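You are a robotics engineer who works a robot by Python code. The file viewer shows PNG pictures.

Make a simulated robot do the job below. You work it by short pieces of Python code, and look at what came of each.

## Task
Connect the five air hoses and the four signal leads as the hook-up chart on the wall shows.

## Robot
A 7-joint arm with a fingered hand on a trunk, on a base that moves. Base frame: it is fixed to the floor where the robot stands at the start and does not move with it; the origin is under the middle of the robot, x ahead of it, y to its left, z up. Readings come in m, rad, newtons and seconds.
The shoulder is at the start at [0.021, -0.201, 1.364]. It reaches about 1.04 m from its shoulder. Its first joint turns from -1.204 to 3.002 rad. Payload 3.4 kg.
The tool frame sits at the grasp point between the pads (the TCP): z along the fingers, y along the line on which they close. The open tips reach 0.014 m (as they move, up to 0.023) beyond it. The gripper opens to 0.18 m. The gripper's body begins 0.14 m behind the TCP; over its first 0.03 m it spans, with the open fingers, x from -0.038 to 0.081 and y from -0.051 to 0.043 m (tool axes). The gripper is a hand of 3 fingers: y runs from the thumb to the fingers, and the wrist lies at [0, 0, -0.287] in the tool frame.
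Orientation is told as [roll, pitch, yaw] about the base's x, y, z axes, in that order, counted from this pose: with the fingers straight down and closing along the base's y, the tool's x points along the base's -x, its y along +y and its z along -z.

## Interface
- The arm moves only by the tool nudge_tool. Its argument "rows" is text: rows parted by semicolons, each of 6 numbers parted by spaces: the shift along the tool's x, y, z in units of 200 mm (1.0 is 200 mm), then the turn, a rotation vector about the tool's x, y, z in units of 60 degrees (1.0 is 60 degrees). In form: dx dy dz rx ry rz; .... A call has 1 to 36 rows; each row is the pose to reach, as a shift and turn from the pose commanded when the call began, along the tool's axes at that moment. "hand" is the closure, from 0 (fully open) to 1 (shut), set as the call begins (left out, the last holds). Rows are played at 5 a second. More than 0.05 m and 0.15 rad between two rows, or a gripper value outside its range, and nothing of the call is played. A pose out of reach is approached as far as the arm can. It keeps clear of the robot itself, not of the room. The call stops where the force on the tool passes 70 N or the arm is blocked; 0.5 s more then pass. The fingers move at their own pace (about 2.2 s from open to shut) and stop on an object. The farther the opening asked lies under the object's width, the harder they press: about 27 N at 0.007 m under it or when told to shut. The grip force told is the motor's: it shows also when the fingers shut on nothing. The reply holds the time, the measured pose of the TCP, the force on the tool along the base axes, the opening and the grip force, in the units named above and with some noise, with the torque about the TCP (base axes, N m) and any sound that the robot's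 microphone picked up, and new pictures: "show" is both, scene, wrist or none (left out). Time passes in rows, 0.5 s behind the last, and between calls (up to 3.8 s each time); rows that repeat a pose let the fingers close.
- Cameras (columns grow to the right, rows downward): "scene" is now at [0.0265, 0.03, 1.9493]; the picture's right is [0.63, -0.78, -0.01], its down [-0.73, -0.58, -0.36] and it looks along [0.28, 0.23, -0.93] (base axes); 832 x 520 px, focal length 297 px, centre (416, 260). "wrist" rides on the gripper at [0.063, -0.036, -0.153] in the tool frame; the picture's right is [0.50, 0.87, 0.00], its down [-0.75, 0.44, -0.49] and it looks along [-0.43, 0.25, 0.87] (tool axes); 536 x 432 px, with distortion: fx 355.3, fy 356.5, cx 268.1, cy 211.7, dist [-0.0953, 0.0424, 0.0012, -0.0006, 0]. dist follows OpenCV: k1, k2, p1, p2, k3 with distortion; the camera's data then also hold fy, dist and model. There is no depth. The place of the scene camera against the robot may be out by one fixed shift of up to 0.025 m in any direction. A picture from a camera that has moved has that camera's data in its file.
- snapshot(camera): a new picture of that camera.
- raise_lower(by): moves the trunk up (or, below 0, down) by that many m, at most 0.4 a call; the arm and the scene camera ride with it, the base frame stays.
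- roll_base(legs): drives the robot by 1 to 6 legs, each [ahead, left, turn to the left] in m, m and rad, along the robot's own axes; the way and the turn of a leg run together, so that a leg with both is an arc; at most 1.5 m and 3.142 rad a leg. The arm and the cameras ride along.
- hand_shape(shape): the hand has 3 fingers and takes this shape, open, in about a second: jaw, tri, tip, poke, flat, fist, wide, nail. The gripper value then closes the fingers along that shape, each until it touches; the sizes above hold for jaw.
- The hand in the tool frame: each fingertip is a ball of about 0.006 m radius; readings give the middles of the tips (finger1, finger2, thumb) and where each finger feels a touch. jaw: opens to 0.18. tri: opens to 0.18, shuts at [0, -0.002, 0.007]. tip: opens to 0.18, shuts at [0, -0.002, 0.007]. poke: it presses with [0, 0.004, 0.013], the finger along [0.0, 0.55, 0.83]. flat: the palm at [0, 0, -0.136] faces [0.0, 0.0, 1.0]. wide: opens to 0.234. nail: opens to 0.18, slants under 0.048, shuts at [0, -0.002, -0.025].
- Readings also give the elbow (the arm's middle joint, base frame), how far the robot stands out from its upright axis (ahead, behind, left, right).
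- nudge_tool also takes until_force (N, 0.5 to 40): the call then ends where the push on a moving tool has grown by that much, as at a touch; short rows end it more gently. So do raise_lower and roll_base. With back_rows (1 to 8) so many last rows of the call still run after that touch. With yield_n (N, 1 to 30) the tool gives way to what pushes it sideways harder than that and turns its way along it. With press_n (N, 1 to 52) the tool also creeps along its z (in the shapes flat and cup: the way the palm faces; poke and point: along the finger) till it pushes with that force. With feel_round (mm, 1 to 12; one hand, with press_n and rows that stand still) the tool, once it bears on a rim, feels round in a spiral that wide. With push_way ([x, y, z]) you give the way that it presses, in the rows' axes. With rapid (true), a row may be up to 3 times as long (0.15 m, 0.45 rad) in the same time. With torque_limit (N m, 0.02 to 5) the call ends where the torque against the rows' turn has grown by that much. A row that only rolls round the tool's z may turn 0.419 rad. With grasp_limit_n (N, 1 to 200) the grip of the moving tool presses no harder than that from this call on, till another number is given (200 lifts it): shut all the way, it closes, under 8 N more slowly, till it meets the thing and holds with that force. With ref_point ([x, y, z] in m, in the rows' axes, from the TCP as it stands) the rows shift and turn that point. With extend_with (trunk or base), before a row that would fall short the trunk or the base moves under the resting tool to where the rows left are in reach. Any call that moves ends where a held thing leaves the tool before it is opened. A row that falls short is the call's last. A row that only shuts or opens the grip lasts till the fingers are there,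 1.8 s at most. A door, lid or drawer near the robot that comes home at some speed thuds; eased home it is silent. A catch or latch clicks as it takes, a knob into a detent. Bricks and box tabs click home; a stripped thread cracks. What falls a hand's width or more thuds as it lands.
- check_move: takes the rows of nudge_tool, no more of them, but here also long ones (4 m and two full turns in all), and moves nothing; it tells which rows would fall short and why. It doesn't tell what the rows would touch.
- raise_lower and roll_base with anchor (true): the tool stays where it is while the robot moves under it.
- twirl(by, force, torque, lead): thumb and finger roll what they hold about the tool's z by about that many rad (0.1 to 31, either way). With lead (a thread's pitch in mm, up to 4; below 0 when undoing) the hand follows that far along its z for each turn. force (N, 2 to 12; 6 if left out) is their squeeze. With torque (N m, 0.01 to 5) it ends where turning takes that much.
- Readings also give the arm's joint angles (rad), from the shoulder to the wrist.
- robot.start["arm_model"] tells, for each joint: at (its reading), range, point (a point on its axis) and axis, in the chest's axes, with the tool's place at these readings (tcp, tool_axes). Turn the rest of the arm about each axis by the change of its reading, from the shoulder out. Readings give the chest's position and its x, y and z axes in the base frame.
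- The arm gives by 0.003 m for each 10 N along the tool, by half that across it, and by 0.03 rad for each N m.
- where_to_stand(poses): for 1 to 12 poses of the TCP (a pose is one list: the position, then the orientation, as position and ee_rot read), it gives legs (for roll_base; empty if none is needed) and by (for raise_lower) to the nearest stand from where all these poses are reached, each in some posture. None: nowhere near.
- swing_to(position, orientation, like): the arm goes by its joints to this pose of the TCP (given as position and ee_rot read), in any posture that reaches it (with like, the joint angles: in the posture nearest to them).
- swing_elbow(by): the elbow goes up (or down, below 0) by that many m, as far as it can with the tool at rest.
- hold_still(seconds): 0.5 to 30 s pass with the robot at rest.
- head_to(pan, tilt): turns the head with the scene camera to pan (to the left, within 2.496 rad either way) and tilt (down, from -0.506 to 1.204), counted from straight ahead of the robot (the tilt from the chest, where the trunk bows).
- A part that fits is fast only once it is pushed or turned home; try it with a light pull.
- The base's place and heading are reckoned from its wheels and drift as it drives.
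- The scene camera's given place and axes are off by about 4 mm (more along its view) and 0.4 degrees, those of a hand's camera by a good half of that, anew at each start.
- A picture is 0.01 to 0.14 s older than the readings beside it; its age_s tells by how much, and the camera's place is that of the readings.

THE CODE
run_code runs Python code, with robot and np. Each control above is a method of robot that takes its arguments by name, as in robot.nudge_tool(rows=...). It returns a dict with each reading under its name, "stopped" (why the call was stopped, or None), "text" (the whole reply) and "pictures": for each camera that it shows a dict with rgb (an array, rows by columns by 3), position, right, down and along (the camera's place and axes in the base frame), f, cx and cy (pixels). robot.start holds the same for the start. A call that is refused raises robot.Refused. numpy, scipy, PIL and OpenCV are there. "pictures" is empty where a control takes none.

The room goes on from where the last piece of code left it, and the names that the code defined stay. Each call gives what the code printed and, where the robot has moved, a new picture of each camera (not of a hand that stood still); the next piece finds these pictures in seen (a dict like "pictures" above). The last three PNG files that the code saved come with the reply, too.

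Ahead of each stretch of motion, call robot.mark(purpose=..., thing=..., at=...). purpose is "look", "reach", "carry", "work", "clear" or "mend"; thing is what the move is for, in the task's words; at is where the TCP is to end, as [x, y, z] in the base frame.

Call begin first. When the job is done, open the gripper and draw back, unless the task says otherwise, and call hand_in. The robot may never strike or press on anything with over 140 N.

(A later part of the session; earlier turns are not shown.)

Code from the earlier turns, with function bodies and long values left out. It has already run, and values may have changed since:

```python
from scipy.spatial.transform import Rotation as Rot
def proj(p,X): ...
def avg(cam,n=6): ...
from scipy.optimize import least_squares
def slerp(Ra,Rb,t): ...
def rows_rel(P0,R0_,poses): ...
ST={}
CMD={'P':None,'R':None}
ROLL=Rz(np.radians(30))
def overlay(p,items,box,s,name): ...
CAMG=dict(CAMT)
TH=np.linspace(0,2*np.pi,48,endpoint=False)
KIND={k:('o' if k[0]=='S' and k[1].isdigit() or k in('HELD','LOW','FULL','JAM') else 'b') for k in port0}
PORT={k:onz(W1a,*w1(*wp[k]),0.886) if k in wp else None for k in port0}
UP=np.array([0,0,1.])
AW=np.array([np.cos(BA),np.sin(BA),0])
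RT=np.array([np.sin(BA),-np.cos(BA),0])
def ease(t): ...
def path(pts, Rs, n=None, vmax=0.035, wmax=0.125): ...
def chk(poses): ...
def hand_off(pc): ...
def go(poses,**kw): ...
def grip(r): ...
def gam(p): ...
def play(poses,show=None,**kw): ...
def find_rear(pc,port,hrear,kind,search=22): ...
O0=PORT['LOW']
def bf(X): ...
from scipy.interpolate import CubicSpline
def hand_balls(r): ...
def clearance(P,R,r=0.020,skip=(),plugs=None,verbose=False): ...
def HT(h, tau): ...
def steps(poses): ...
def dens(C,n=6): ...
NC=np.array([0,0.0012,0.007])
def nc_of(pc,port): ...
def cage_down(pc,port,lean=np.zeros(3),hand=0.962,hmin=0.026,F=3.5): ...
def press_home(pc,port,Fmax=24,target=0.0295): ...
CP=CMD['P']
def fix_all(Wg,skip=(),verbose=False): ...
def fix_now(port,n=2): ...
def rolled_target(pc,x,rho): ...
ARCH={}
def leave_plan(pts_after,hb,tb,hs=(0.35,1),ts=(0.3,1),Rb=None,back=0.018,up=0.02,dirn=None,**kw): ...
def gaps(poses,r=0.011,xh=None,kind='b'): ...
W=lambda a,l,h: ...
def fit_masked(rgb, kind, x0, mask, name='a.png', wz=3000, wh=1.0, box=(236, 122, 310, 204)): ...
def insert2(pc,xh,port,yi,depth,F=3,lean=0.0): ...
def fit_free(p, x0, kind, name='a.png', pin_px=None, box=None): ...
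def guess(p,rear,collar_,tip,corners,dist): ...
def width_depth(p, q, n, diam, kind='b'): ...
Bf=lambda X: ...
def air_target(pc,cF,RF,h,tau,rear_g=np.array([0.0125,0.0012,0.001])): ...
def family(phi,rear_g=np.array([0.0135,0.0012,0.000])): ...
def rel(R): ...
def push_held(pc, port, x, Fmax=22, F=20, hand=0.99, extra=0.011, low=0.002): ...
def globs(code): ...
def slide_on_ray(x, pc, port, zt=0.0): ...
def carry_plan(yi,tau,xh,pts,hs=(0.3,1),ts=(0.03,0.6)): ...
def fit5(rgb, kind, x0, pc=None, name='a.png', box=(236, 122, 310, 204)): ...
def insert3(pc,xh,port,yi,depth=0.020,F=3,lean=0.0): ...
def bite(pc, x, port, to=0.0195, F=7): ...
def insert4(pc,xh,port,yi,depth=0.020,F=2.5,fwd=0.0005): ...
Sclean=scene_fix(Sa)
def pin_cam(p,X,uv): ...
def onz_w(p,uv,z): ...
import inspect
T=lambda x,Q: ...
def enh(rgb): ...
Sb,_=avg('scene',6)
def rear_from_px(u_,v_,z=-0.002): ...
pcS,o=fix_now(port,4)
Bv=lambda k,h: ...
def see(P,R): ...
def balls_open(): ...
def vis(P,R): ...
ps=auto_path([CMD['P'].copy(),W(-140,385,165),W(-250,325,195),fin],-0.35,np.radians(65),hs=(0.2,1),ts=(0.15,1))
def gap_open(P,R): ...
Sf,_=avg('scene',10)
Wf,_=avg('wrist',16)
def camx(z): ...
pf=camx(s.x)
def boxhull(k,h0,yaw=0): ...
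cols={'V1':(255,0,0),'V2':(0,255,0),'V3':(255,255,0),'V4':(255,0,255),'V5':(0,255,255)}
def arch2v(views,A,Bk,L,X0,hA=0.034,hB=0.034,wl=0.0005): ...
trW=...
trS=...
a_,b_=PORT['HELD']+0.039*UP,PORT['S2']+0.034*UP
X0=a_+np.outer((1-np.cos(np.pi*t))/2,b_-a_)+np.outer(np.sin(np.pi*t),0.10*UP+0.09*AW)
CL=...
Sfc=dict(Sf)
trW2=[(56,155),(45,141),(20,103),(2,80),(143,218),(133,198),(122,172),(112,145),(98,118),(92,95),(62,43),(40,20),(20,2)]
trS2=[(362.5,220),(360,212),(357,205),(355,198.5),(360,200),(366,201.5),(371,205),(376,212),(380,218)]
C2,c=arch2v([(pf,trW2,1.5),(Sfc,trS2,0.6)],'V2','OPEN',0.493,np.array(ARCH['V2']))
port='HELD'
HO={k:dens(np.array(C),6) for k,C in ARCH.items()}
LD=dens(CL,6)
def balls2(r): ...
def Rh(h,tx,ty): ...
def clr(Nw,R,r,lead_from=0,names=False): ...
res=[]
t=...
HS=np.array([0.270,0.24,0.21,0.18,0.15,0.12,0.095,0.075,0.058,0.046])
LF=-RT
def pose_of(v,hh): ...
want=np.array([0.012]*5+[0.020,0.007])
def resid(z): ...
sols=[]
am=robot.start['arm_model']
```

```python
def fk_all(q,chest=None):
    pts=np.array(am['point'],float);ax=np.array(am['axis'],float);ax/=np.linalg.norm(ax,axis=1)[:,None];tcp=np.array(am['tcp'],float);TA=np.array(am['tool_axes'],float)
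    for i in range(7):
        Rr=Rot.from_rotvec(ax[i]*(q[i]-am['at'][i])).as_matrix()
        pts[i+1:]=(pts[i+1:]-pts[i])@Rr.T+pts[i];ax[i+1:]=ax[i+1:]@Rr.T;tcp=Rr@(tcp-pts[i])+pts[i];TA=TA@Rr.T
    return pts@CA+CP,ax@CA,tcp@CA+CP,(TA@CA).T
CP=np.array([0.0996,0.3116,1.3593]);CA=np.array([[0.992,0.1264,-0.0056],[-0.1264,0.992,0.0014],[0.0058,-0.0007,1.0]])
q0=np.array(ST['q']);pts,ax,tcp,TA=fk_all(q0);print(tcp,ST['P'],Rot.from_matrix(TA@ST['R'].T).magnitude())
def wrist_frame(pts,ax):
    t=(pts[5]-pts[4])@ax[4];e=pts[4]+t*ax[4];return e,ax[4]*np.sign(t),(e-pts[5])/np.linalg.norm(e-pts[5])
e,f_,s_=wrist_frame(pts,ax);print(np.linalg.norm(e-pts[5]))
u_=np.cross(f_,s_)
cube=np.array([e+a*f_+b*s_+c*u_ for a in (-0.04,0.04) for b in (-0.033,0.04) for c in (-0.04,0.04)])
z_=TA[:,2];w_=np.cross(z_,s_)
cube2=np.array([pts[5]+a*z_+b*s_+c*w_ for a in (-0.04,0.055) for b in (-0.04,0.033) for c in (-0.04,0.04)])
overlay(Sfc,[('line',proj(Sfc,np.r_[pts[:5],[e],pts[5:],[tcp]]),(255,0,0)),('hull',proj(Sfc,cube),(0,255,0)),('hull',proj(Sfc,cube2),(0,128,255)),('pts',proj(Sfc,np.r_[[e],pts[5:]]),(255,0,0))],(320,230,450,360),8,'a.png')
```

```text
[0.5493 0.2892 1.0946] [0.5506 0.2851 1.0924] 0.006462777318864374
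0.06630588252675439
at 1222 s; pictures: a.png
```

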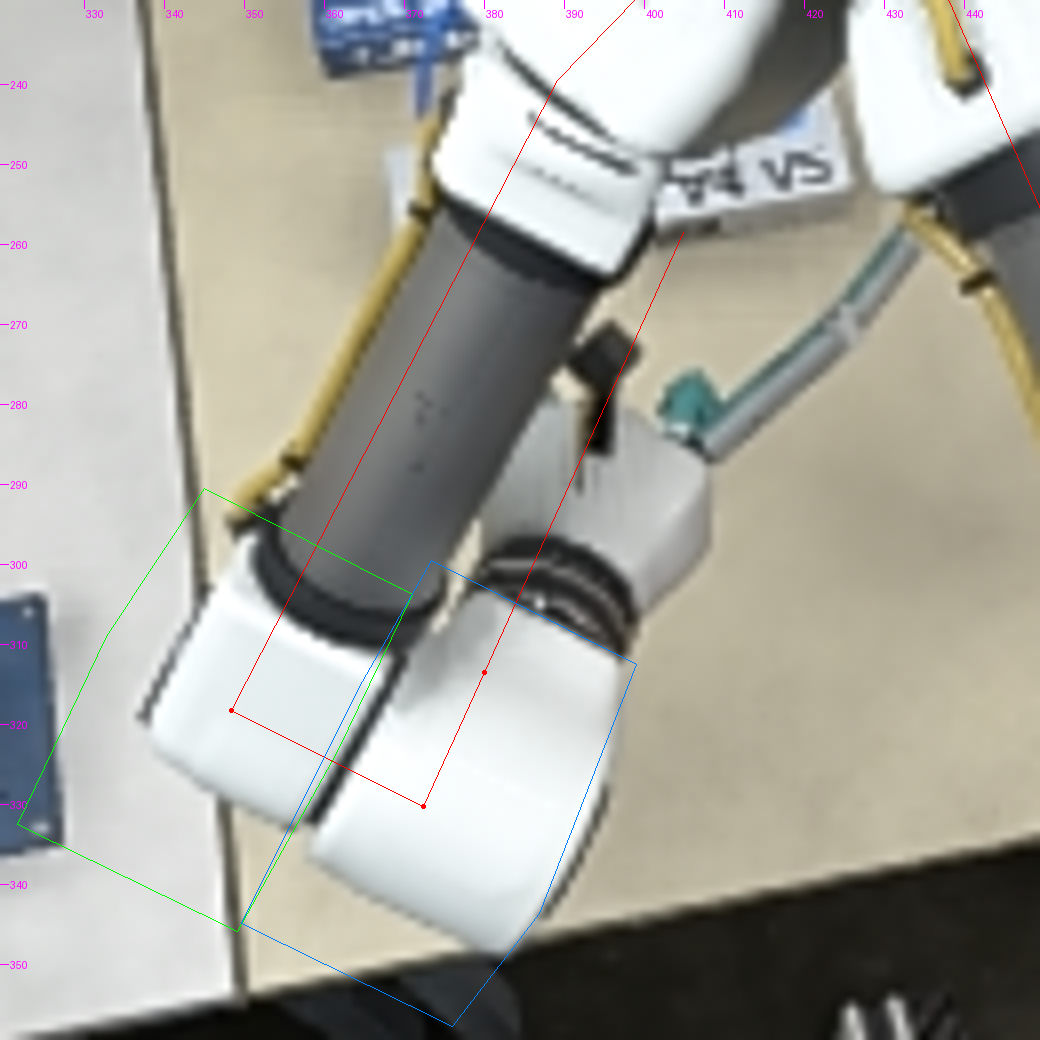

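```python
want=np.array([0.010]*5+[0.020,0.007])
V0=sols[3].x.reshape(-1,5).copy();V0[:,2]=np.linspace(0.0,-0.35,len(HS));V0[-3:,3]=[0,-0.3,-0.5];V0[-3:,4]=1.0;V0[-2:,:2]=0
s=least_squares(resid,V0.ravel(),max_nfev=40,diff_step=None,x_scale=np.tile([1,1,.2,.5,.5],len(HS)));print(s.cost);VV=s.x.reshape(-1,5)
for v,hh in zip(VV,HS): print(int(hh*1000),(v*[10,10,1,5.73,5.73]).round(2),clr(*pose_of(v,hh),0.0194,names=True))
def tcp_pose(Nw,R): return (Nw-R@ROLL.T@NC,R)
desc=[tcp_pose(*pose_of(v,hh)) for v,hh in zip(VV,HS)]
tr=path([CMD['P'].copy(),W(-230,165,330),desc[0][0]+0.09*UP-0.06*AW,desc[0][0]],[CMD['R'],desc[0][1]],vmax=0.045,wmax=0.14)
print(len(tr));print(robot.check_move(rows=rows_rel(CMD['P'],CMD['R'],tr+desc[1:]+[(desc[-1][0]-0.022*UP,desc[-1][1])]))['text'])
```

```text
55.381876428728795
270 [ 47.18 -38.83   0.21  20.07   5.42] V3 f2 thimble 136 | V1 f2 thimble 70 | V5 f2 thimble 66 | V4 f2 thimble 82 | V2 f2 thimble 112 | wall camera 20 | lead f2 nose 165
240 [ 43.86 -30.08   0.19  19.05   7.15] V3 f2 mid 119 | V1 f2 thimble 54 | V5 f2 thimble 54 | V4 f2 mid 58 | V2 f2 mid 92 | wall camera 20 | lead f2 nose 137
210 [ 40.14 -21.26   0.17  17.81   8.95] V3 f2 mid 102 | V1 f2 mid 37 | V5 f2 thimble 52 | V4 f2 mid 34 | V2 f2 mid 73 | wall camera 20 | lead f2 nose 109
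180 [ 35.31 -12.67   0.13  16.05  10.69] V3 f2 mid 86 | V1 f2 mid 19 | V5 f1 thimble 45 | V4 f2 mid 15 | V2 f2 mid 57 | wall camera 20 | lead f1 thimble 81
150 [28.48 -5.06  0.09 13.39 12.07] V3 f2 mid 74 | V1 f2 mid 9 | V5 f1 mid 32 | V4 f2 prox 10 | V2 f2 mid 49 | wall camera 19 | lead f1 thimble 52
120 [18.3   0.42  0.03  9.3  12.58] V3 f2 mid 64 | V1 f2 prox 9 | V5 f1 mid 15 | V4 f2 prox 9 | V2 f2 prox 45 | wall camera 19 | lead f1 thimble 25
95 [ 6.06  4.58 -0.09  3.83 11.46] V3 f2 mid 63 | V1 f2 prox 13 | V5 f1 mid 8 | V4 f2 prox 7 | V2 f2 prox 41 | wall camera 19 | lead f1 thimble 8
75 [-1.36  0.62 -0.3  -1.44  8.83] V3 f2 mid 67 | V1 palm 9 | V5 f1 mid 10 | V4 palm 8 | V2 palm 44 | wall camera 19 | lead f1 thimble 6
58 [-0.55  0.47 -0.48 -4.15  6.62] V3 palm 74 | V1 palm 9 | V5 f1 mid 17 | V4 palm 9 | V2 palm 48 | wall camera 19 | lead th thimble 6
46 [ 0.   -0.   -0.58 -4.99  4.83] V3 palm 73 | V1 palm 12 | V5 palm 20 | V4 palm 9 | V2 palm 50 | wall camera 20 | lead f1 thimble 7
13
every row is in reach
fingertips at the last pose, as now bent (base frame): [[0.813, 0.266, 0.905], [0.739, 0.415, 0.924], [0.905, 0.406, 0.918]]
at 1222 s; pictures: scene, wrist
```

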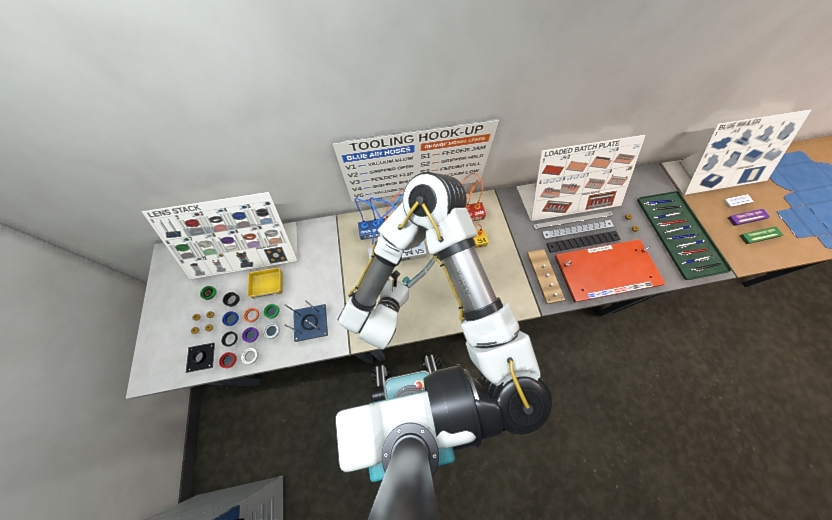

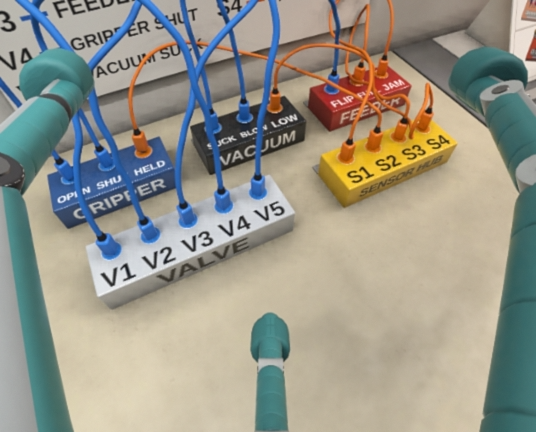

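```python
from scipy.spatial.transform import RotationSpline
def smooth(keys,vmax=0.04,wmax=0.13,nmin=3):
    Ps=np.array([k[0] for k in keys]);Rs=Rot.from_matrix(np.array([k[1] for k in keys]))
    d=np.linalg.norm(np.diff(Ps,axis=0),axis=1)+0.12*(Rs[1:]*Rs[:-1].inv()).magnitude();s=np.r_[0,np.cumsum(d)];s/=s[-1]
    cs=CubicSpline(s,Ps,bc_type='natural');rs=RotationSpline(s,Rs)
    for n in range(nmin,37):
        ps=[(cs(ease(t)),rs(ease(t)).as_matrix()) for t in np.linspace(0,1,n+1)[1:]];v,w=steps(ps)
        if v<=vmax and w<=wmax: return ps
    raise RuntimeError('long')
k0=(CMD['P'].copy(),CMD['R'])
k1=(W(-205,158,270),slerp(CMD['R'],desc[0][1],0.35));k2=(W(-80,160,312),slerp(CMD['R'],desc[0][1],0.8))
v_top=VV[0].copy();v_top[:2]=[2.2,-3.0]
k3=tcp_pose(*pose_of(v_top,0.285))
ps=smooth([k0,k1,k2,k3,desc[2],desc[3]],vmax=0.045)
print(len(ps),chk(ps))
for i,(P,R) in enumerate(ps):
    print((bf(P)*1000-[0,0,891.7]).round(),clr(P+R@ROLL.T@NC,R,0.0194,names=True),'open',gap_open(P,R)[0] if i<11 else '')
print(hand_off(pf)[0]-ST['P'],hand_off(pcS)[0]-(pcS['position']*0))
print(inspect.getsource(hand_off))
```

```text
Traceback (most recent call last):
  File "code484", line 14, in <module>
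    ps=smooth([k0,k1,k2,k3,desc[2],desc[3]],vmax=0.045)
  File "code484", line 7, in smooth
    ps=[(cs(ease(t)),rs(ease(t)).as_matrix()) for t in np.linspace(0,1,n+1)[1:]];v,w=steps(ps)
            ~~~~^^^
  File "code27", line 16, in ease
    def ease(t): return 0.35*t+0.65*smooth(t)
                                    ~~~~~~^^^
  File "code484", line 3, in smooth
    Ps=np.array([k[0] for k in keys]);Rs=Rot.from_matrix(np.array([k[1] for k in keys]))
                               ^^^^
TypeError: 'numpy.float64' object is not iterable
at 1222 s; pictures: none, as the robot has not moved
```

```python
flow=smooth
def smooth(t): return t*t*(3-2*t)
ps=flow([k0,k1,k2,k3,desc[2],desc[3]],vmax=0.045)
print(len(ps),chk(ps))
for i,(P,R) in enumerate(ps):
    print((bf(P)*1000-[0,0,891.7]).round(),clr(P+R@ROLL.T@NC,R,0.0194,names=True),'open',gap_open(P,R)[0] if i<11 else '')
print(hand_off(pf)[0]-CMD['P'])
```

```text
15 every row is in reach
[-266.  151.  210.] V3 th thimble 153 | V1 th thimble 156 | V5 f1 nose 151 | V4 th thimble 123 | V2 th thimble 137 | wall th thimble 338 | lead f1 thimble 288 open 99
[-253.  153.  225.] V3 th nose 149 | V1 th thimble 147 | V5 f1 nose 143 | V4 th thimble 116 | V2 th thimble 129 | wall th thimble 325 | lead th thimble 288 open 94
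[-237.  155.  242.] V3 th nose 145 | V1 th thimble 139 | V5 f1 thimble 134 | V4 th thimble 107 | V2 th thimble 121 | wall th thimble 308 | lead th thimble 285 open 89
[-216.  157.  261.] V3 th nose 142 | V1 th thimble 130 | V5 f1 thimble 125 | V4 th nose 99 | V2 th thimble 112 | wall th thimble 288 | lead th thimble 280 open 86
[-192.  159.  279.] V3 f1 nose 136 | V1 th nose 122 | V5 f1 thimble 114 | V4 th nose 89 | V2 th thimble 104 | wall th thimble 264 | lead th nose 275 open 82
[-163.  159.  293.] V3 f1 nose 129 | V1 th nose 112 | V5 f1 thimble 102 | V4 th nose 79 | V2 th thimble 96 | wall th thimble 236 | lead th nose 267 open 79
[-129.  159.  304.] V3 f2 thimble 125 | V1 f2 nose 102 | V5 f1 thimble 89 | V4 f2 nose 68 | V2 th thimble 88 | wall th thimble 203 | lead th nose 256 open 76
[-90. 160. 311.] V3 f2 thimble 122 | V1 f2 nose 87 | V5 f1 thimble 78 | V4 f2 thimble 59 | V2 th thimble 87 | wall th thimble 164 | lead f2 nose 242 open 65
[-46. 161. 314.] V3 f2 thimble 127 | V1 f2 thimble 80 | V5 f1 thimble 78 | V4 f2 thimble 60 | V2 f2 thimble 89 | wall f1 thimble 120 | lead f2 nose 226 open 43
[ -6. 163. 309.] V3 f2 thimble 135 | V1 f2 thimble 79 | V5 f2 thimble 77 | V4 f2 thimble 68 | V2 f2 thimble 95 | wall camera 76 | lead f2 nose 207 open 27
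[ 23. 166. 288.] V3 f2 thimble 135 | V1 f2 thimble 71 | V5 f2 thimble 70 | V4 f2 thimble 70 | V2 f2 thimble 97 | wall camera 41 | lead f2 nose 181 open 14
[ 36. 168. 255.] V3 f2 thimble 123 | V1 f2 thimble 56 | V5 f2 thimble 59 | V4 f2 mid 59 | V2 f2 mid 91 | wall camera 25 | lead f2 nose 146 open 
[ 38. 172. 223.] V3 f2 mid 106 | V1 f2 mid 41 | V5 f2 thimble 52 | V4 f2 mid 39 | V2 f2 mid 77 | wall camera 20 | lead f2 nose 116 open 
[ 36. 178. 201.] V3 f2 mid 94 | V1 f2 mid 27 | V5 f1 thimble 49 | V4 f2 mid 23 | V2 f2 mid 64 | wall camera 19 | lead f1 nose 95 open 
[ 33. 182. 187.] V3 f2 mid 86 | V1 f2 mid 19 | V5 f1 thimble 45 | V4 f2 mid 15 | V2 f2 mid 57 | wall camera 20 | lead f1 thimble 81 open 
[0.0024 0.001  0.0045]
at 1222 s; pictures: scene, wrist
```

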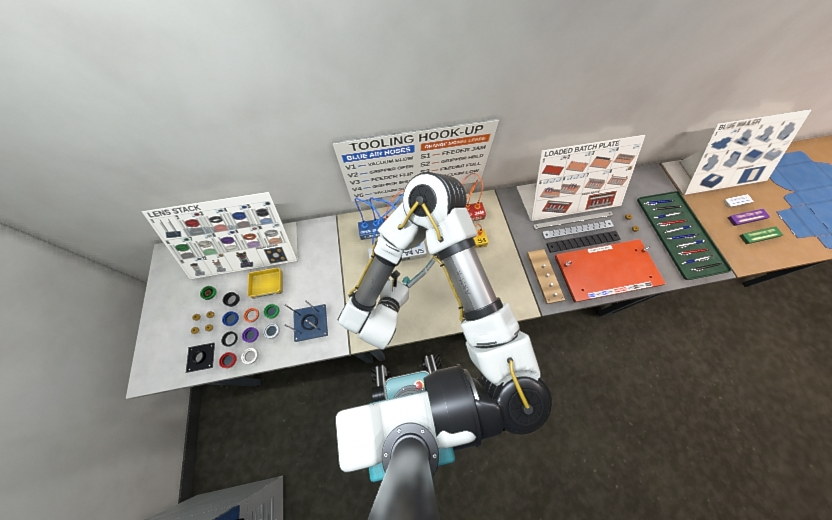

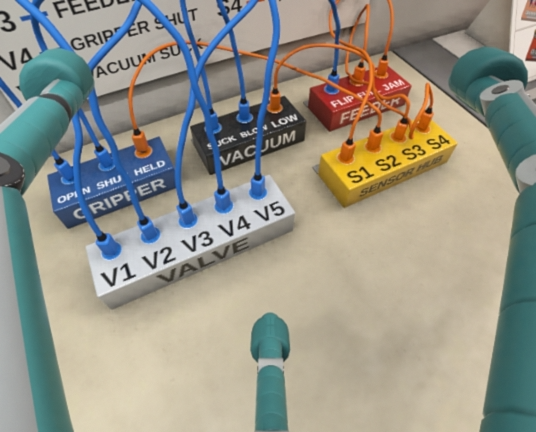

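```python
robot.mark(purpose='mend',thing='loose plug of the S2 lead in GRIPPER HELD',at=desc[-1][0].tolist())
r=play(ps,hand=0.86,grasp_limit_n=9);grip(r);print(r['position'],r['elbow'],r['joint angles'] if 'joint angles' in r else '')
Wa,_=avg('wrist',6);pc,o=fix_all(Wa,[port]);print(list(o),hand_off(pc)[0]-CMD['P'],'NC',nc_of(pc,port))
def vline(pc,C):
    C=dens(np.array(C),4);d=(C-pc['position']);ok=(d@pc['along'])>0.75*np.linalg.norm(d,axis=1);return proj(pc,C[ok])
overlay(gam(pc),[('pts',vline(pc,C),cols[k]) for k,C in ARCH.items()]+[('pts',vline(pc,CL),(255,255,255))],(0,0,536,432),2.4,'a.png')
```

```text
grip [-0.7, 0.2, -0.4] 0.0258 0.0 tips [[9.7, 15.9, 6.8], [-18.8, 0.4, 7.1], [9.3, -16.6, 7.4]] touch [] None None
[0.8543, 0.3529, 1.0797] [0.5207, 0.055, 1.4088] [1.744, 0.361, -1.984, 0.948, -1.211, 1.052, -0.513]
['V1', 'V3', 'V4', 'V5', 'SHUT', 'HELD', 'SUCK'] [-0.0024  0.0019  0.    ] NC [ 0.0341 -0.0066  0.18  ]
at 1226 s; pictures: scene, wrist, a.png
```

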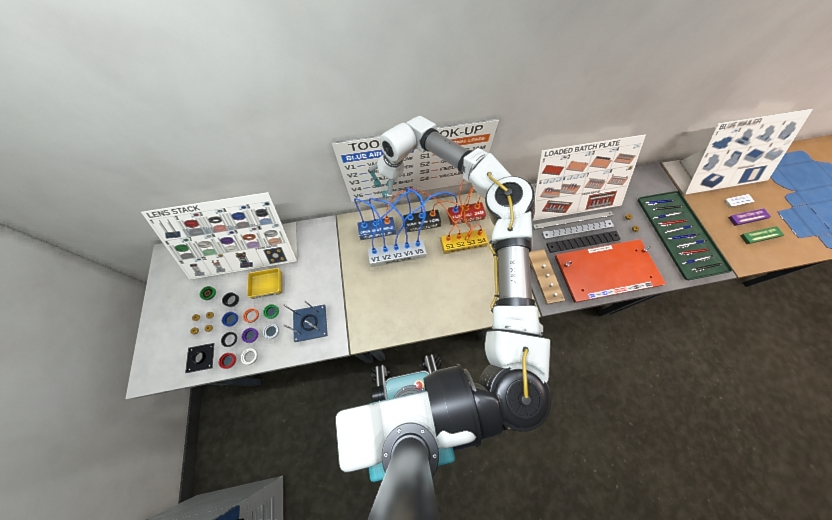

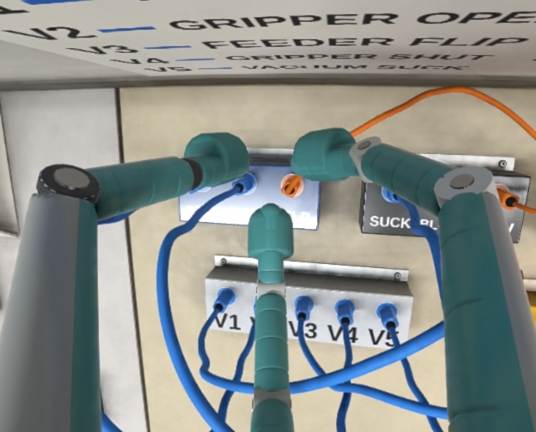

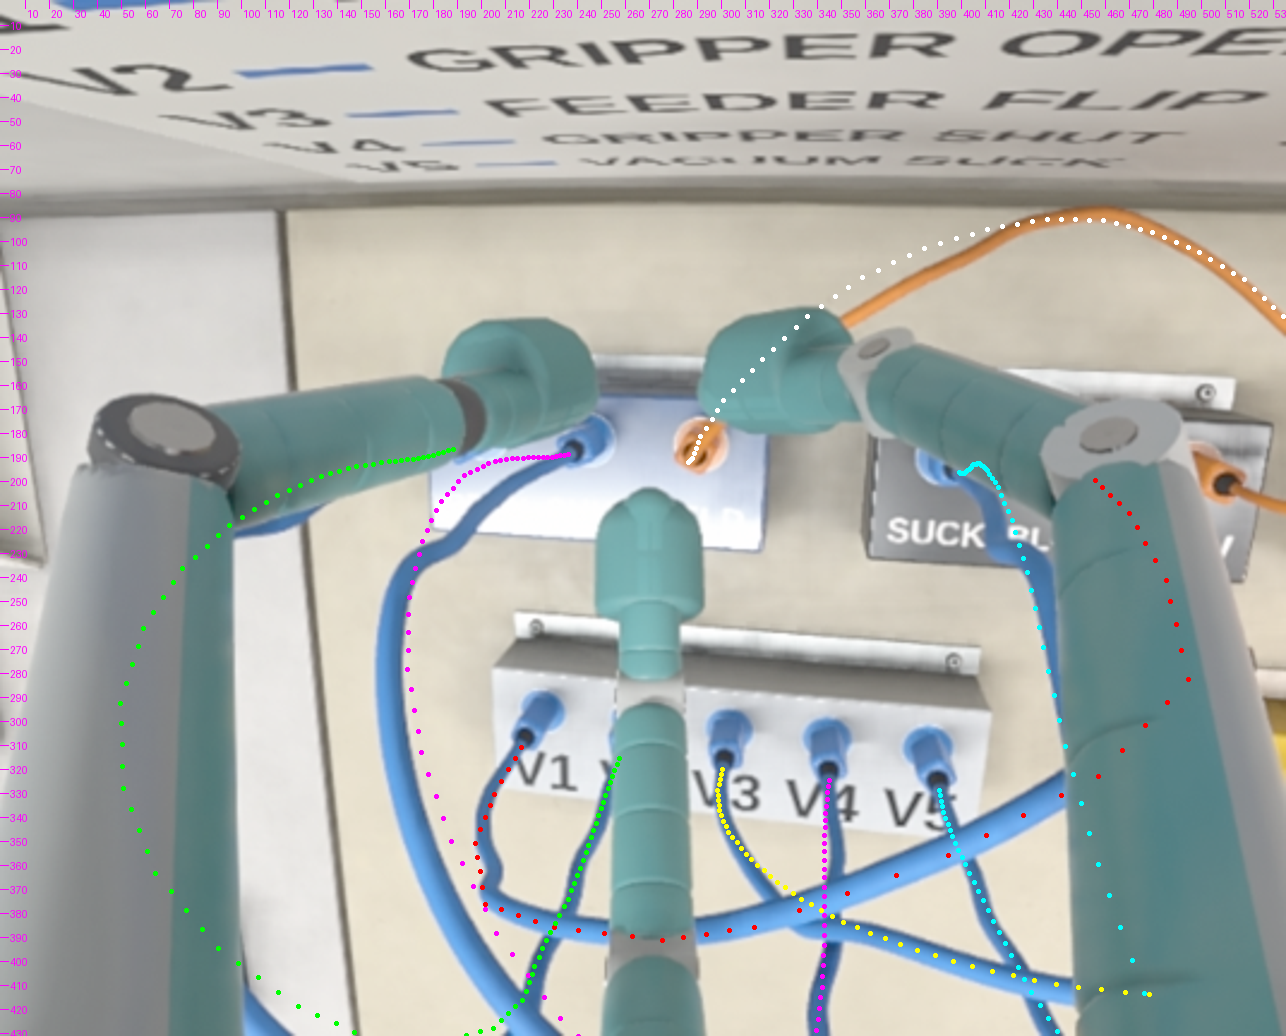

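```python
print(r['text'])
import re
def chest_from(r):
    t=r['text'];g=lambda k:np.array(eval(re.search(k+r': (\[.*\])',t).group(1)),float)
    return g('chest position'),g('chest axes'),g('joint angles')
CP,CA,qn=chest_from(r)
pcT=pc
trT=[(296,175),(349,134),(375,119),(400,106),(425,93),(445,88),(460,87.5),(480,94),(505,109),(532,135)]
CL,c=arch2v([(pf,trW,1.0),(Sclean,trS,1.0),(pcT,trT,1.0)],'HELD','S2',0.493,CL,hA=0.039);print(c,(np.array([bf(c) for c in CL[:9]])*1000-[0,0,891.7]).round().astype(int).tolist())
trT4=[(232,189),(212,201),(192,222),(172,236),(163,262),(162,290),(167,325),(180,365),(198,400),(220,428)]
trW4=[(97,143),(88,127),(79,110),(42,48),(35,30),(35,10),(220,186),(217,165),(212,135),(203,105),(193,78),(183,52),(167,27),(148,5)]
trS4=[(372.5,212),(370,204),(369,198),(375,198.5),(383,200),(391,204.5),(397,210),(402,218),(405,228),(406,240)]
C4n,c=arch2v([(pf,trW4,1.5),(Sclean,trS4,1.0),(pcT,trT4,1.5)],'V4','SHUT',0.493,np.array(ARCH['V4']));print(c,(np.array([bf(c) for c in C4n[11:]])*1000-[0,0,891.7]).round().astype(int).tolist())
ARCH['V4']=C4n;HO={k:dens(np.array(C),6) for k,C in ARCH.items()};LD=dens(CL,6)
def ik(P,R,q):
    f=lambda z:(lambda a:np.r_[(a[2]-P)*1000,Rot.from_matrix(a[3]@R.T).as_rotvec()*300,(z-q)*0.5])(fk_all(z))
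    return least_squares(f,q).x
def wall_wrist(q):
    pts,ax,tcp,TA=fk_all(q);e,f_,s_=wrist_frame(pts,ax);u_=np.cross(f_,s_);cs=np.linspace(0,2*np.pi,16)
    X=np.array([e+0.036*(np.cos(a)*f_+np.sin(a)*u_)+b*s_ for a in cs for b in (-0.03,0.034)]+[pts[5]+0.038*(np.cos(a)*f_+np.sin(a)*u_)+b*s_ for a in cs for b in (-0.04,0.03)])
    return round(float(((X-O0)@AW).max())*1000),(bf(e)*1000).round(),(bf(pts[3])*1000).round()
q=qn.copy();print('now',wall_wrist(q))
for P,R in desc[4:]+[(desc[-1][0]-0.02*UP,desc[-1][1])]:
    q=ik(P,R,q);print(q.round(2),wall_wrist(q))
```

```text
time: 1225.6
position: [0.8543, 0.3529, 1.0797]
ee_rot: [-0.301, 0.14, 2.703]
force: [-0.7, 0.2, -0.4]
torque: [-0.01, -0.01, 0.02]
width: 0.0258
gripper_force: 0.0
shape: jaw
fingertips: [[0.0163, 0.0089, 0.0068], [-0.0161, 0.0097, 0.0071], [-0.0002, -0.019, 0.0074]]
joint angles: [1.744, 0.361, -1.984, 0.948, -1.211, 1.052, -0.513]
elbow: [0.5207, 0.055, 1.4088]
joints allow a turn about the tool's z of: [3.665, -2.443]
trunk travel left (down, up): [-0.465, 0.077]
robot x, y, heading: [0.0963, 0.3128, 0.127]
stands out: [0.807, 0.285, 0.258, 0.397]
chest position: [0.1019, 0.3097, 1.3594]
chest axes: [[0.9919, 0.1265, -0.0071], [-0.1264, 0.992, 0.0031], [0.0074, -0.0022, 1.0]]
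head pan, tilt: [-0.199, 1.15]
28.792800206349238 [[0, 195, 39], [5, 191, 57], [15, 187, 72], [27, 178, 85], [39, 166, 93], [50, 151, 97], [60, 136, 98], [69, 119, 94], [79, 103, 88]]
14.4373084795899 [[-90, 164, 227], [-79, 177, 235], [-67, 192, 237], [-55, 206, 232], [-43, 218, 224], [-30, 228, 213], [-18, 236, 201], [-10, 242, 185], [-5, 246, 167], [-4, 245, 148], [-2, 244, 129], [1, 244, 110], [3, 244, 91], [4, 243, 72], [3, 243, 53], [0, 243, 34]]
now (34, array([ -14.,   82., 1354.]), array([-332.,  -70., 1410.]))
[ 1.68  0.36 -1.98  0.91 -1.19  1.04 -0.51] (38, array([ -10.,   75., 1318.]), array([-329.,  -68., 1388.]))
[ 1.63  0.33 -1.98  0.86 -1.16  1.06 -0.49] (42, array([  -5.,   79., 1289.]), array([-325.,  -56., 1370.]))
[ 1.59  0.27 -2.    0.77 -1.12  1.12 -0.42] (49, array([   2.,   87., 1266.]), array([-321.,  -37., 1354.]))
[ 1.55  0.21 -2.02  0.65 -1.08  1.19 -0.28] (56, array([  11.,   91., 1249.]), array([-318.,  -15., 1338.]))
[ 1.51  0.15 -2.03  0.52 -1.05  1.24 -0.16] (62, array([  18.,   93., 1233.]), array([-317.,    8., 1321.]))
[ 1.48  0.11 -2.04  0.42 -1.04  1.27 -0.1 ] (64, array([  21.,   97., 1222.]), array([-318.,   26., 1309.]))
[ 1.44  0.08 -2.04  0.37 -1.03  1.26 -0.12] (62, array([  19.,   96., 1202.]), array([-320.,   35., 1294.]))
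at 1226 s; pictures: none, as the robot has not moved
```

```python
HS_all,VV_all=HS.copy(),VV.copy()
HS=HS_all[3:];vfix=VV_all[3].copy()
want=np.array([0.010]*5+[0.020,0.008])
s=least_squares(lambda z:resid(np.r_[vfix,z]),VV_all[4:].ravel(),max_nfev=30,x_scale=np.tile([1,1,.2,.5,.5],len(HS)-1));VV=np.r_[[vfix],s.x.reshape(-1,5)]
for v,hh in zip(VV,HS): print(int(hh*1000),(v*[10,10,1,5.73,5.73]).round(2),clr(*pose_of(v,hh),0.0194,names=True))
off=CMD['P']-hand_off(pc)[0];print(off)
desc=[tcp_pose(*pose_of(v,hh)) for v,hh in zip(VV,HS)]
mid=tcp_pose(*pose_of(0.3*VV[2]+0.7*VV[3],0.3*HS[2]+0.7*HS[3]))
ps=flow([(CMD['P'].copy(),CMD['R'])]+[(P+off,R) for P,R in desc[1:3]+[mid]],vmax=0.022,wmax=0.08)
print(len(ps),[int(clr(P-off+R@ROLL.T@NC,R,0.0194).min()*1000) for P,R in ps])
r=go(ps);grip(r)
Wa,_=avg('wrist',5);pc,o=fix_all(Wa,[port]);print(list(o),hand_off(pc)[0]-CMD['P'],'NC',nc_of(pc,port))
overlay(gam(pc),[('pts',vline(pc,C),cols[k]) for k,C in ARCH.items()]+[('pts',vline(pc,CL),(255,255,255))],(120,40,480,330),3.5,'a.png')
```

```text
180 [ 35.31 -12.67   0.13  16.05  10.69] V3 f2 mid 86 | V1 f2 mid 19 | V5 f1 thimble 45 | V4 f2 mid 17 | V2 f2 mid 57 | wall camera 20 | lead f1 thimble 75
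150 [26.26 -4.92  0.08 12.57 11.56] V3 f2 mid 75 | V1 f2 mid 9 | V5 f1 mid 31 | V4 f2 prox 12 | V2 f2 mid 47 | wall camera 20 | lead f1 thimble 47
120 [15.49  1.24 -0.    8.13 11.49] V3 f2 mid 67 | V1 f2 prox 10 | V5 f1 mid 14 | V4 f2 prox 9 | V2 f2 prox 41 | wall camera 19 | lead f1 thimble 22
95 [ 3.62  4.59 -0.12  2.87 10.02] V3 f2 mid 66 | V1 f2 prox 14 | V5 f1 mid 8 | V4 f2 prox 9 | V2 f2 prox 39 | wall camera 20 | lead f1 thimble 8
75 [-3.5  -0.07 -0.29 -1.59  8.03] V3 f2 mid 66 | V1 palm 9 | V5 f1 mid 10 | V4 palm 9 | V2 palm 43 | wall camera 20 | lead f1 thimble 8
58 [-1.9   0.71 -0.44 -3.51  6.32] V3 palm 74 | V1 palm 9 | V5 f1 mid 17 | V4 palm 9 | V2 palm 45 | wall camera 19 | lead th thimble 6
46 [ 0.    0.   -0.54 -3.92  4.8 ] V3 palm 73 | V1 palm 12 | V5 f1 mid 20 | V4 palm 10 | V2 palm 47 | wall camera 20 | lead f1 thimble 7
[ 0.0024 -0.0019 -0.    ]
6 [13, 10, 9, 9, 9, 8]
grip [0.9, 0.4, 0.3] 0.0258 0.0 tips [[9.7, 15.9, 6.8], [-18.8, 0.4, 7.1], [9.3, -16.6, 7.4]] touch [] None None
['V1', 'V2', 'V3', 'V4', 'V5', 'HELD', 'SUCK', 'BLOW'] [-0.002   0.0016  0.0009] NC [0.007  0.0041 0.1034]
at 1227 s; pictures: scene, wrist, a.png
```

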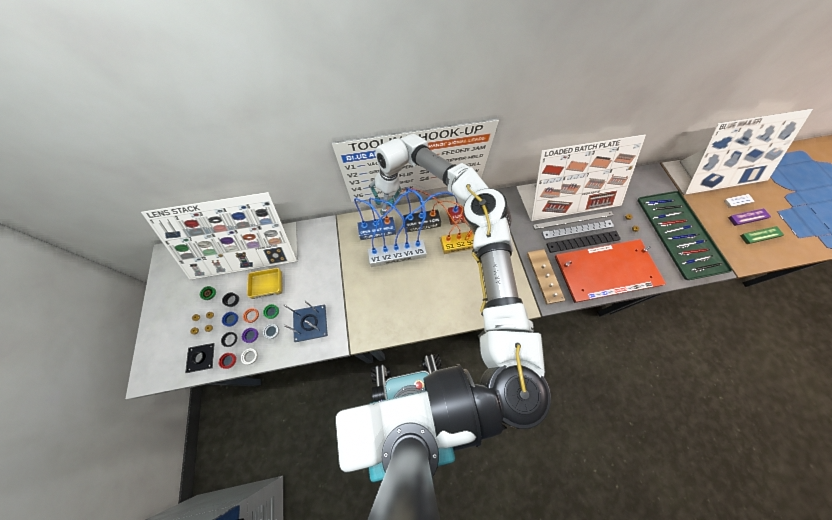

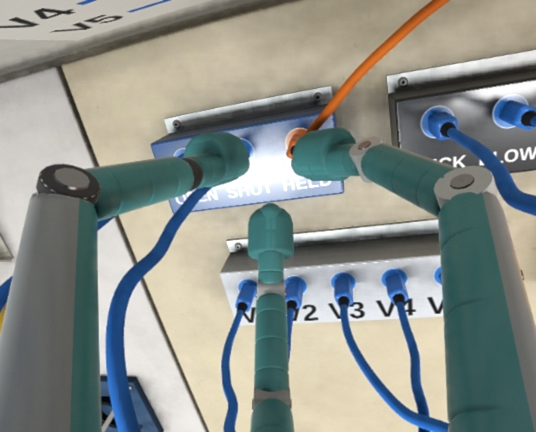

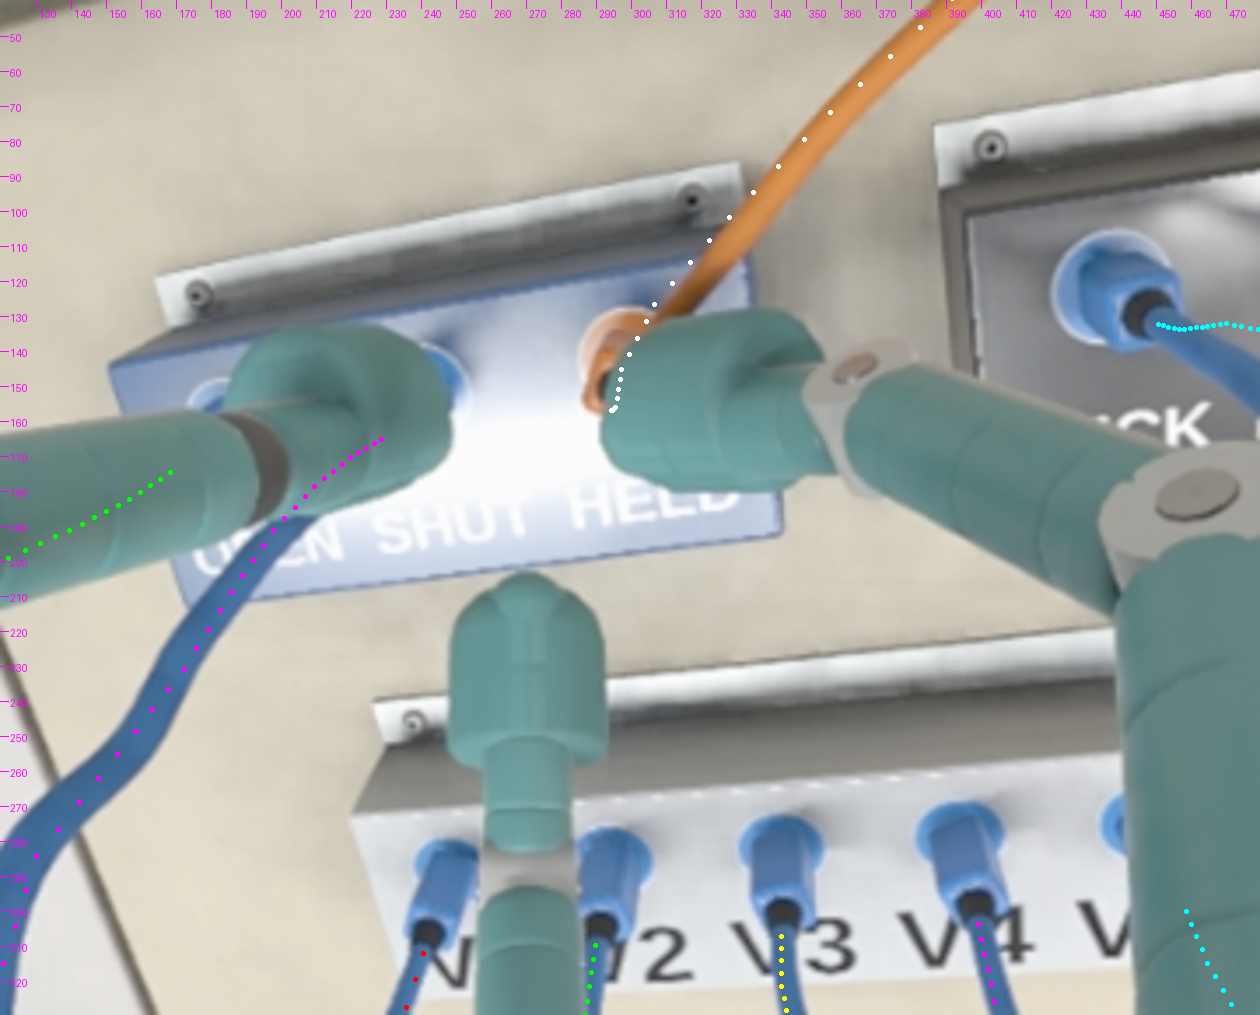

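```python
off=CMD['P']-hand_off(pc)[0]
V2_=VV.copy();V2_[3,1]-=0.2;V2_[4,1]-=0.15;V2_[5,1]-=0.1
desc=[tcp_pose(*pose_of(v,hh)) for v,hh in zip(V2_,HS)]
ps=flow([(CMD['P'].copy(),CMD['R'])]+[(P+off,R) for P,R in desc[4:]],vmax=0.013,wmax=0.09)
print(len(ps),[(clr(P-off+R@ROLL.T@NC,R,0.0194)[-1]*1000).round(1) for P,R in ps],[clearance(P-off,R,0.0194) for P,R in ps[-2:]])
r=go(ps);grip(r)
pc,o=fix_now(port,4);lean,cpx,rad=find_rear(pc,port,0.031,KIND[port],25);print(list(o),'lean',lean,'NC',nc_of(pc,port))
overlay(gam(pc),[('hull',cpx+np.c_[np.cos(TH),np.sin(TH)]*rad,(0,255,255)),('pts',proj(pc,PORT[port]+np.outer([0,0.031],UP)),(255,0,0)),('pts',proj(CAMG,NC),(0,255,0))],(215,105,325,215),7,'a.png')
```

```text
8 [np.float64(10.5), np.float64(9.5), np.float64(9.6), np.float64(9.6), np.float64(6.0), np.float64(5.5), np.float64(6.5), np.float64(7.4)] [(0.0234, 'camera / wall'), (0.0236, 'camera / wall')]
grip [0.8, -0.7, 0.4] 0.0258 0.1 tips [[9.7, 15.9, 6.8], [-18.8, 0.4, 7.1], [9.3, -16.6, 7.4]] touch [] None None
['V1', 'V2', 'V3', 'OPEN', 'SUCK'] lean [ 0.0016 -0.0007  0.    ] NC [ 0.001  -0.0005  0.0461]
at 1229 s; pictures: scene, wrist, a.png
```

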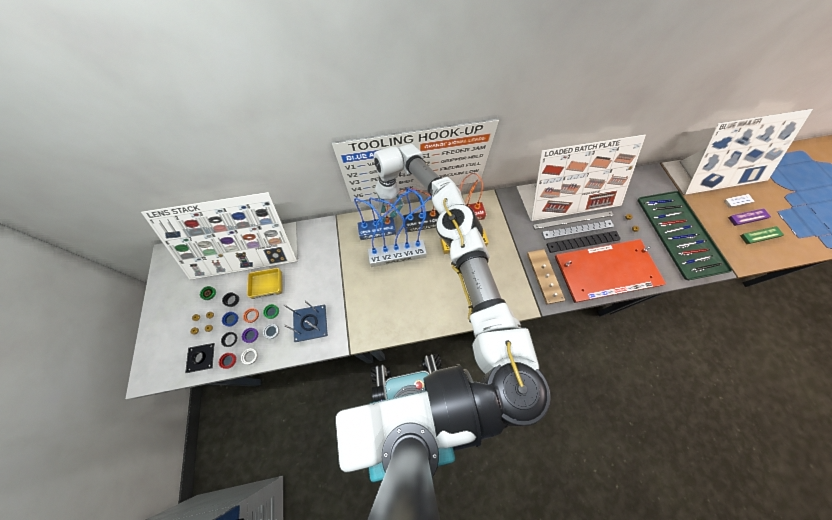

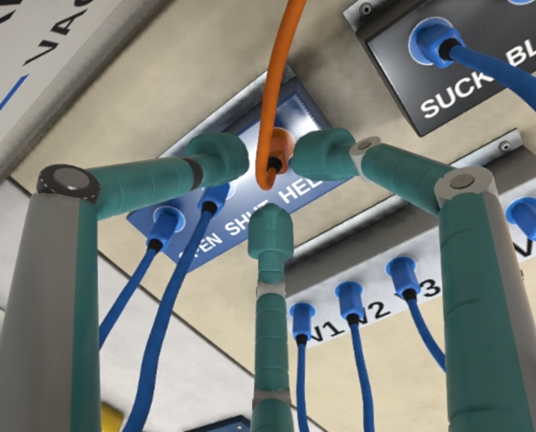

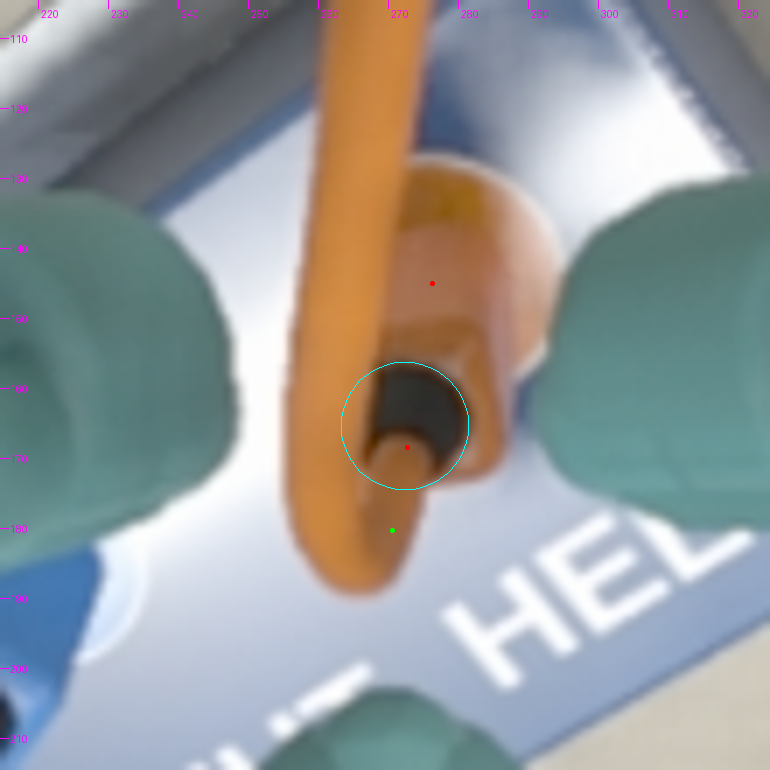

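```python
robot.mark(purpose='mend',thing='press the loose plug home in GRIPPER HELD',at=(CMD['P']-0.016*UP).tolist())
pc=cage_down(pc,port,lean)
```

```text
grip [-0.4, 0.0, 0.5] 0.0053 0.1 tips [[4.8, 8.5, 7.6], [-9.7, 0.3, 6.4], [4.4, -7.8, 7.6]] touch [] None None
grip [-1.3, -0.9, 0.2] 0.0081 0.1 tips [[5.6, 9.5, 7.5], [-9.7, 0.3, 6.4], [4.8, -9.1, 7.0]] touch [[5.1, 6.5, 12.5], None, None] stopped in row 6: the force on the tool changed by as much as was asked; the commanded pose now lies on the row's line, as far along as the tool got None
['V1', 'V2', 'V3', 'OPEN', 'SUCK'] NC [ 0.0001 -0.0003  0.0347]
at 1234 s; pictures: scene, wrist, a.png
```

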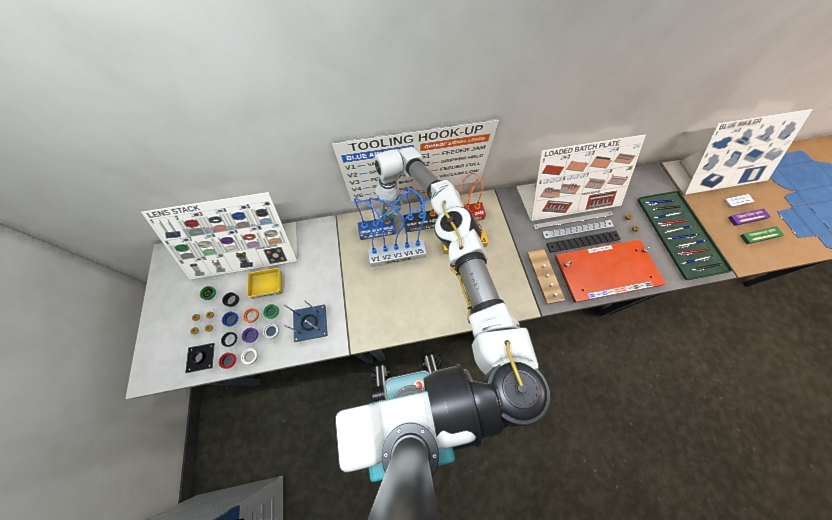

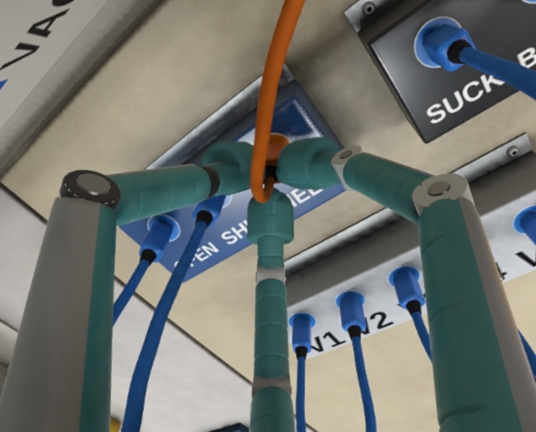

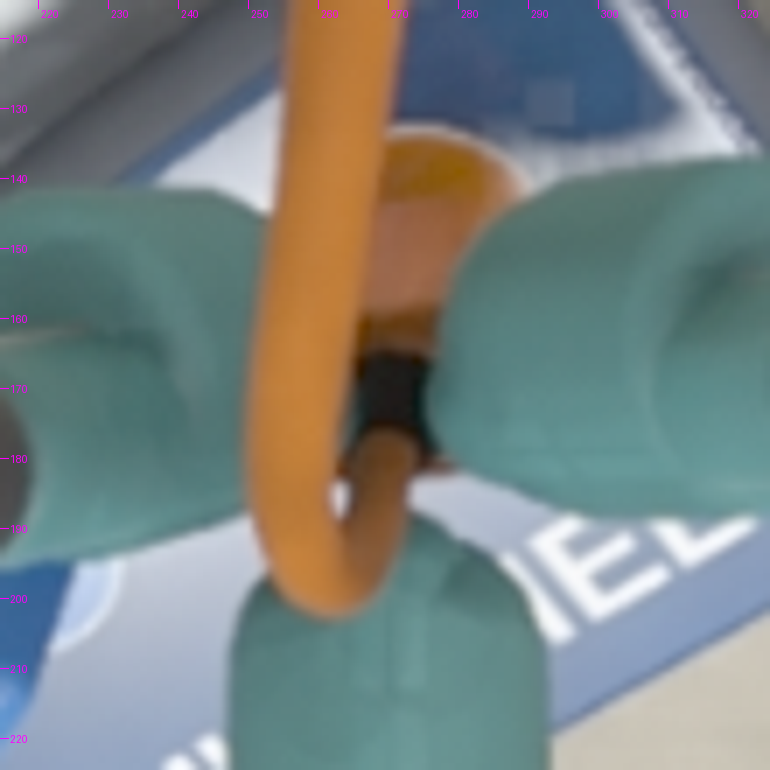

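```python
r=press_home(pc,port)
```

```text
0.009 NC [ 0.9 -0.7 31.4] [1.0, -0.8, 11.5] None None
0.012 NC [ 0.6 -0.4 26.9] [1.5, -0.2, 10.5] None None
0.015 NC [ 0.2 -0.4 26.6] [-0.6, -1.5, 14.3] None None
0.018 NC [ 0.2 -0.2 26.4] [-0.6, -1.8, 18.8] None None
0.021 NC [-0.  -0.1 27. ] [-1.8, -1.5, 22.6] None None
0.024 NC [-0.1  0.1 26.7] [-1.2, -2.1, 27.9] None None
grip [-1.2, -2.1, 27.9] 0.0107 7.9 tips [[2.9, 8.5, 5.0], [-8.0, -0.3, 6.3], [3.9, -8.1, 6.3]] touch [[4.5, 6.2, 11.8], [-7.3, -0.6, 12.5], [5.1, -8.2, 11.5]] None None
['V1', 'V2', 'V3', 'OPEN', 'HELD', 'SUCK'] NC [0.0004 0.0004 0.0275]
at 1238 s; pictures: scene, wrist, b.png
```

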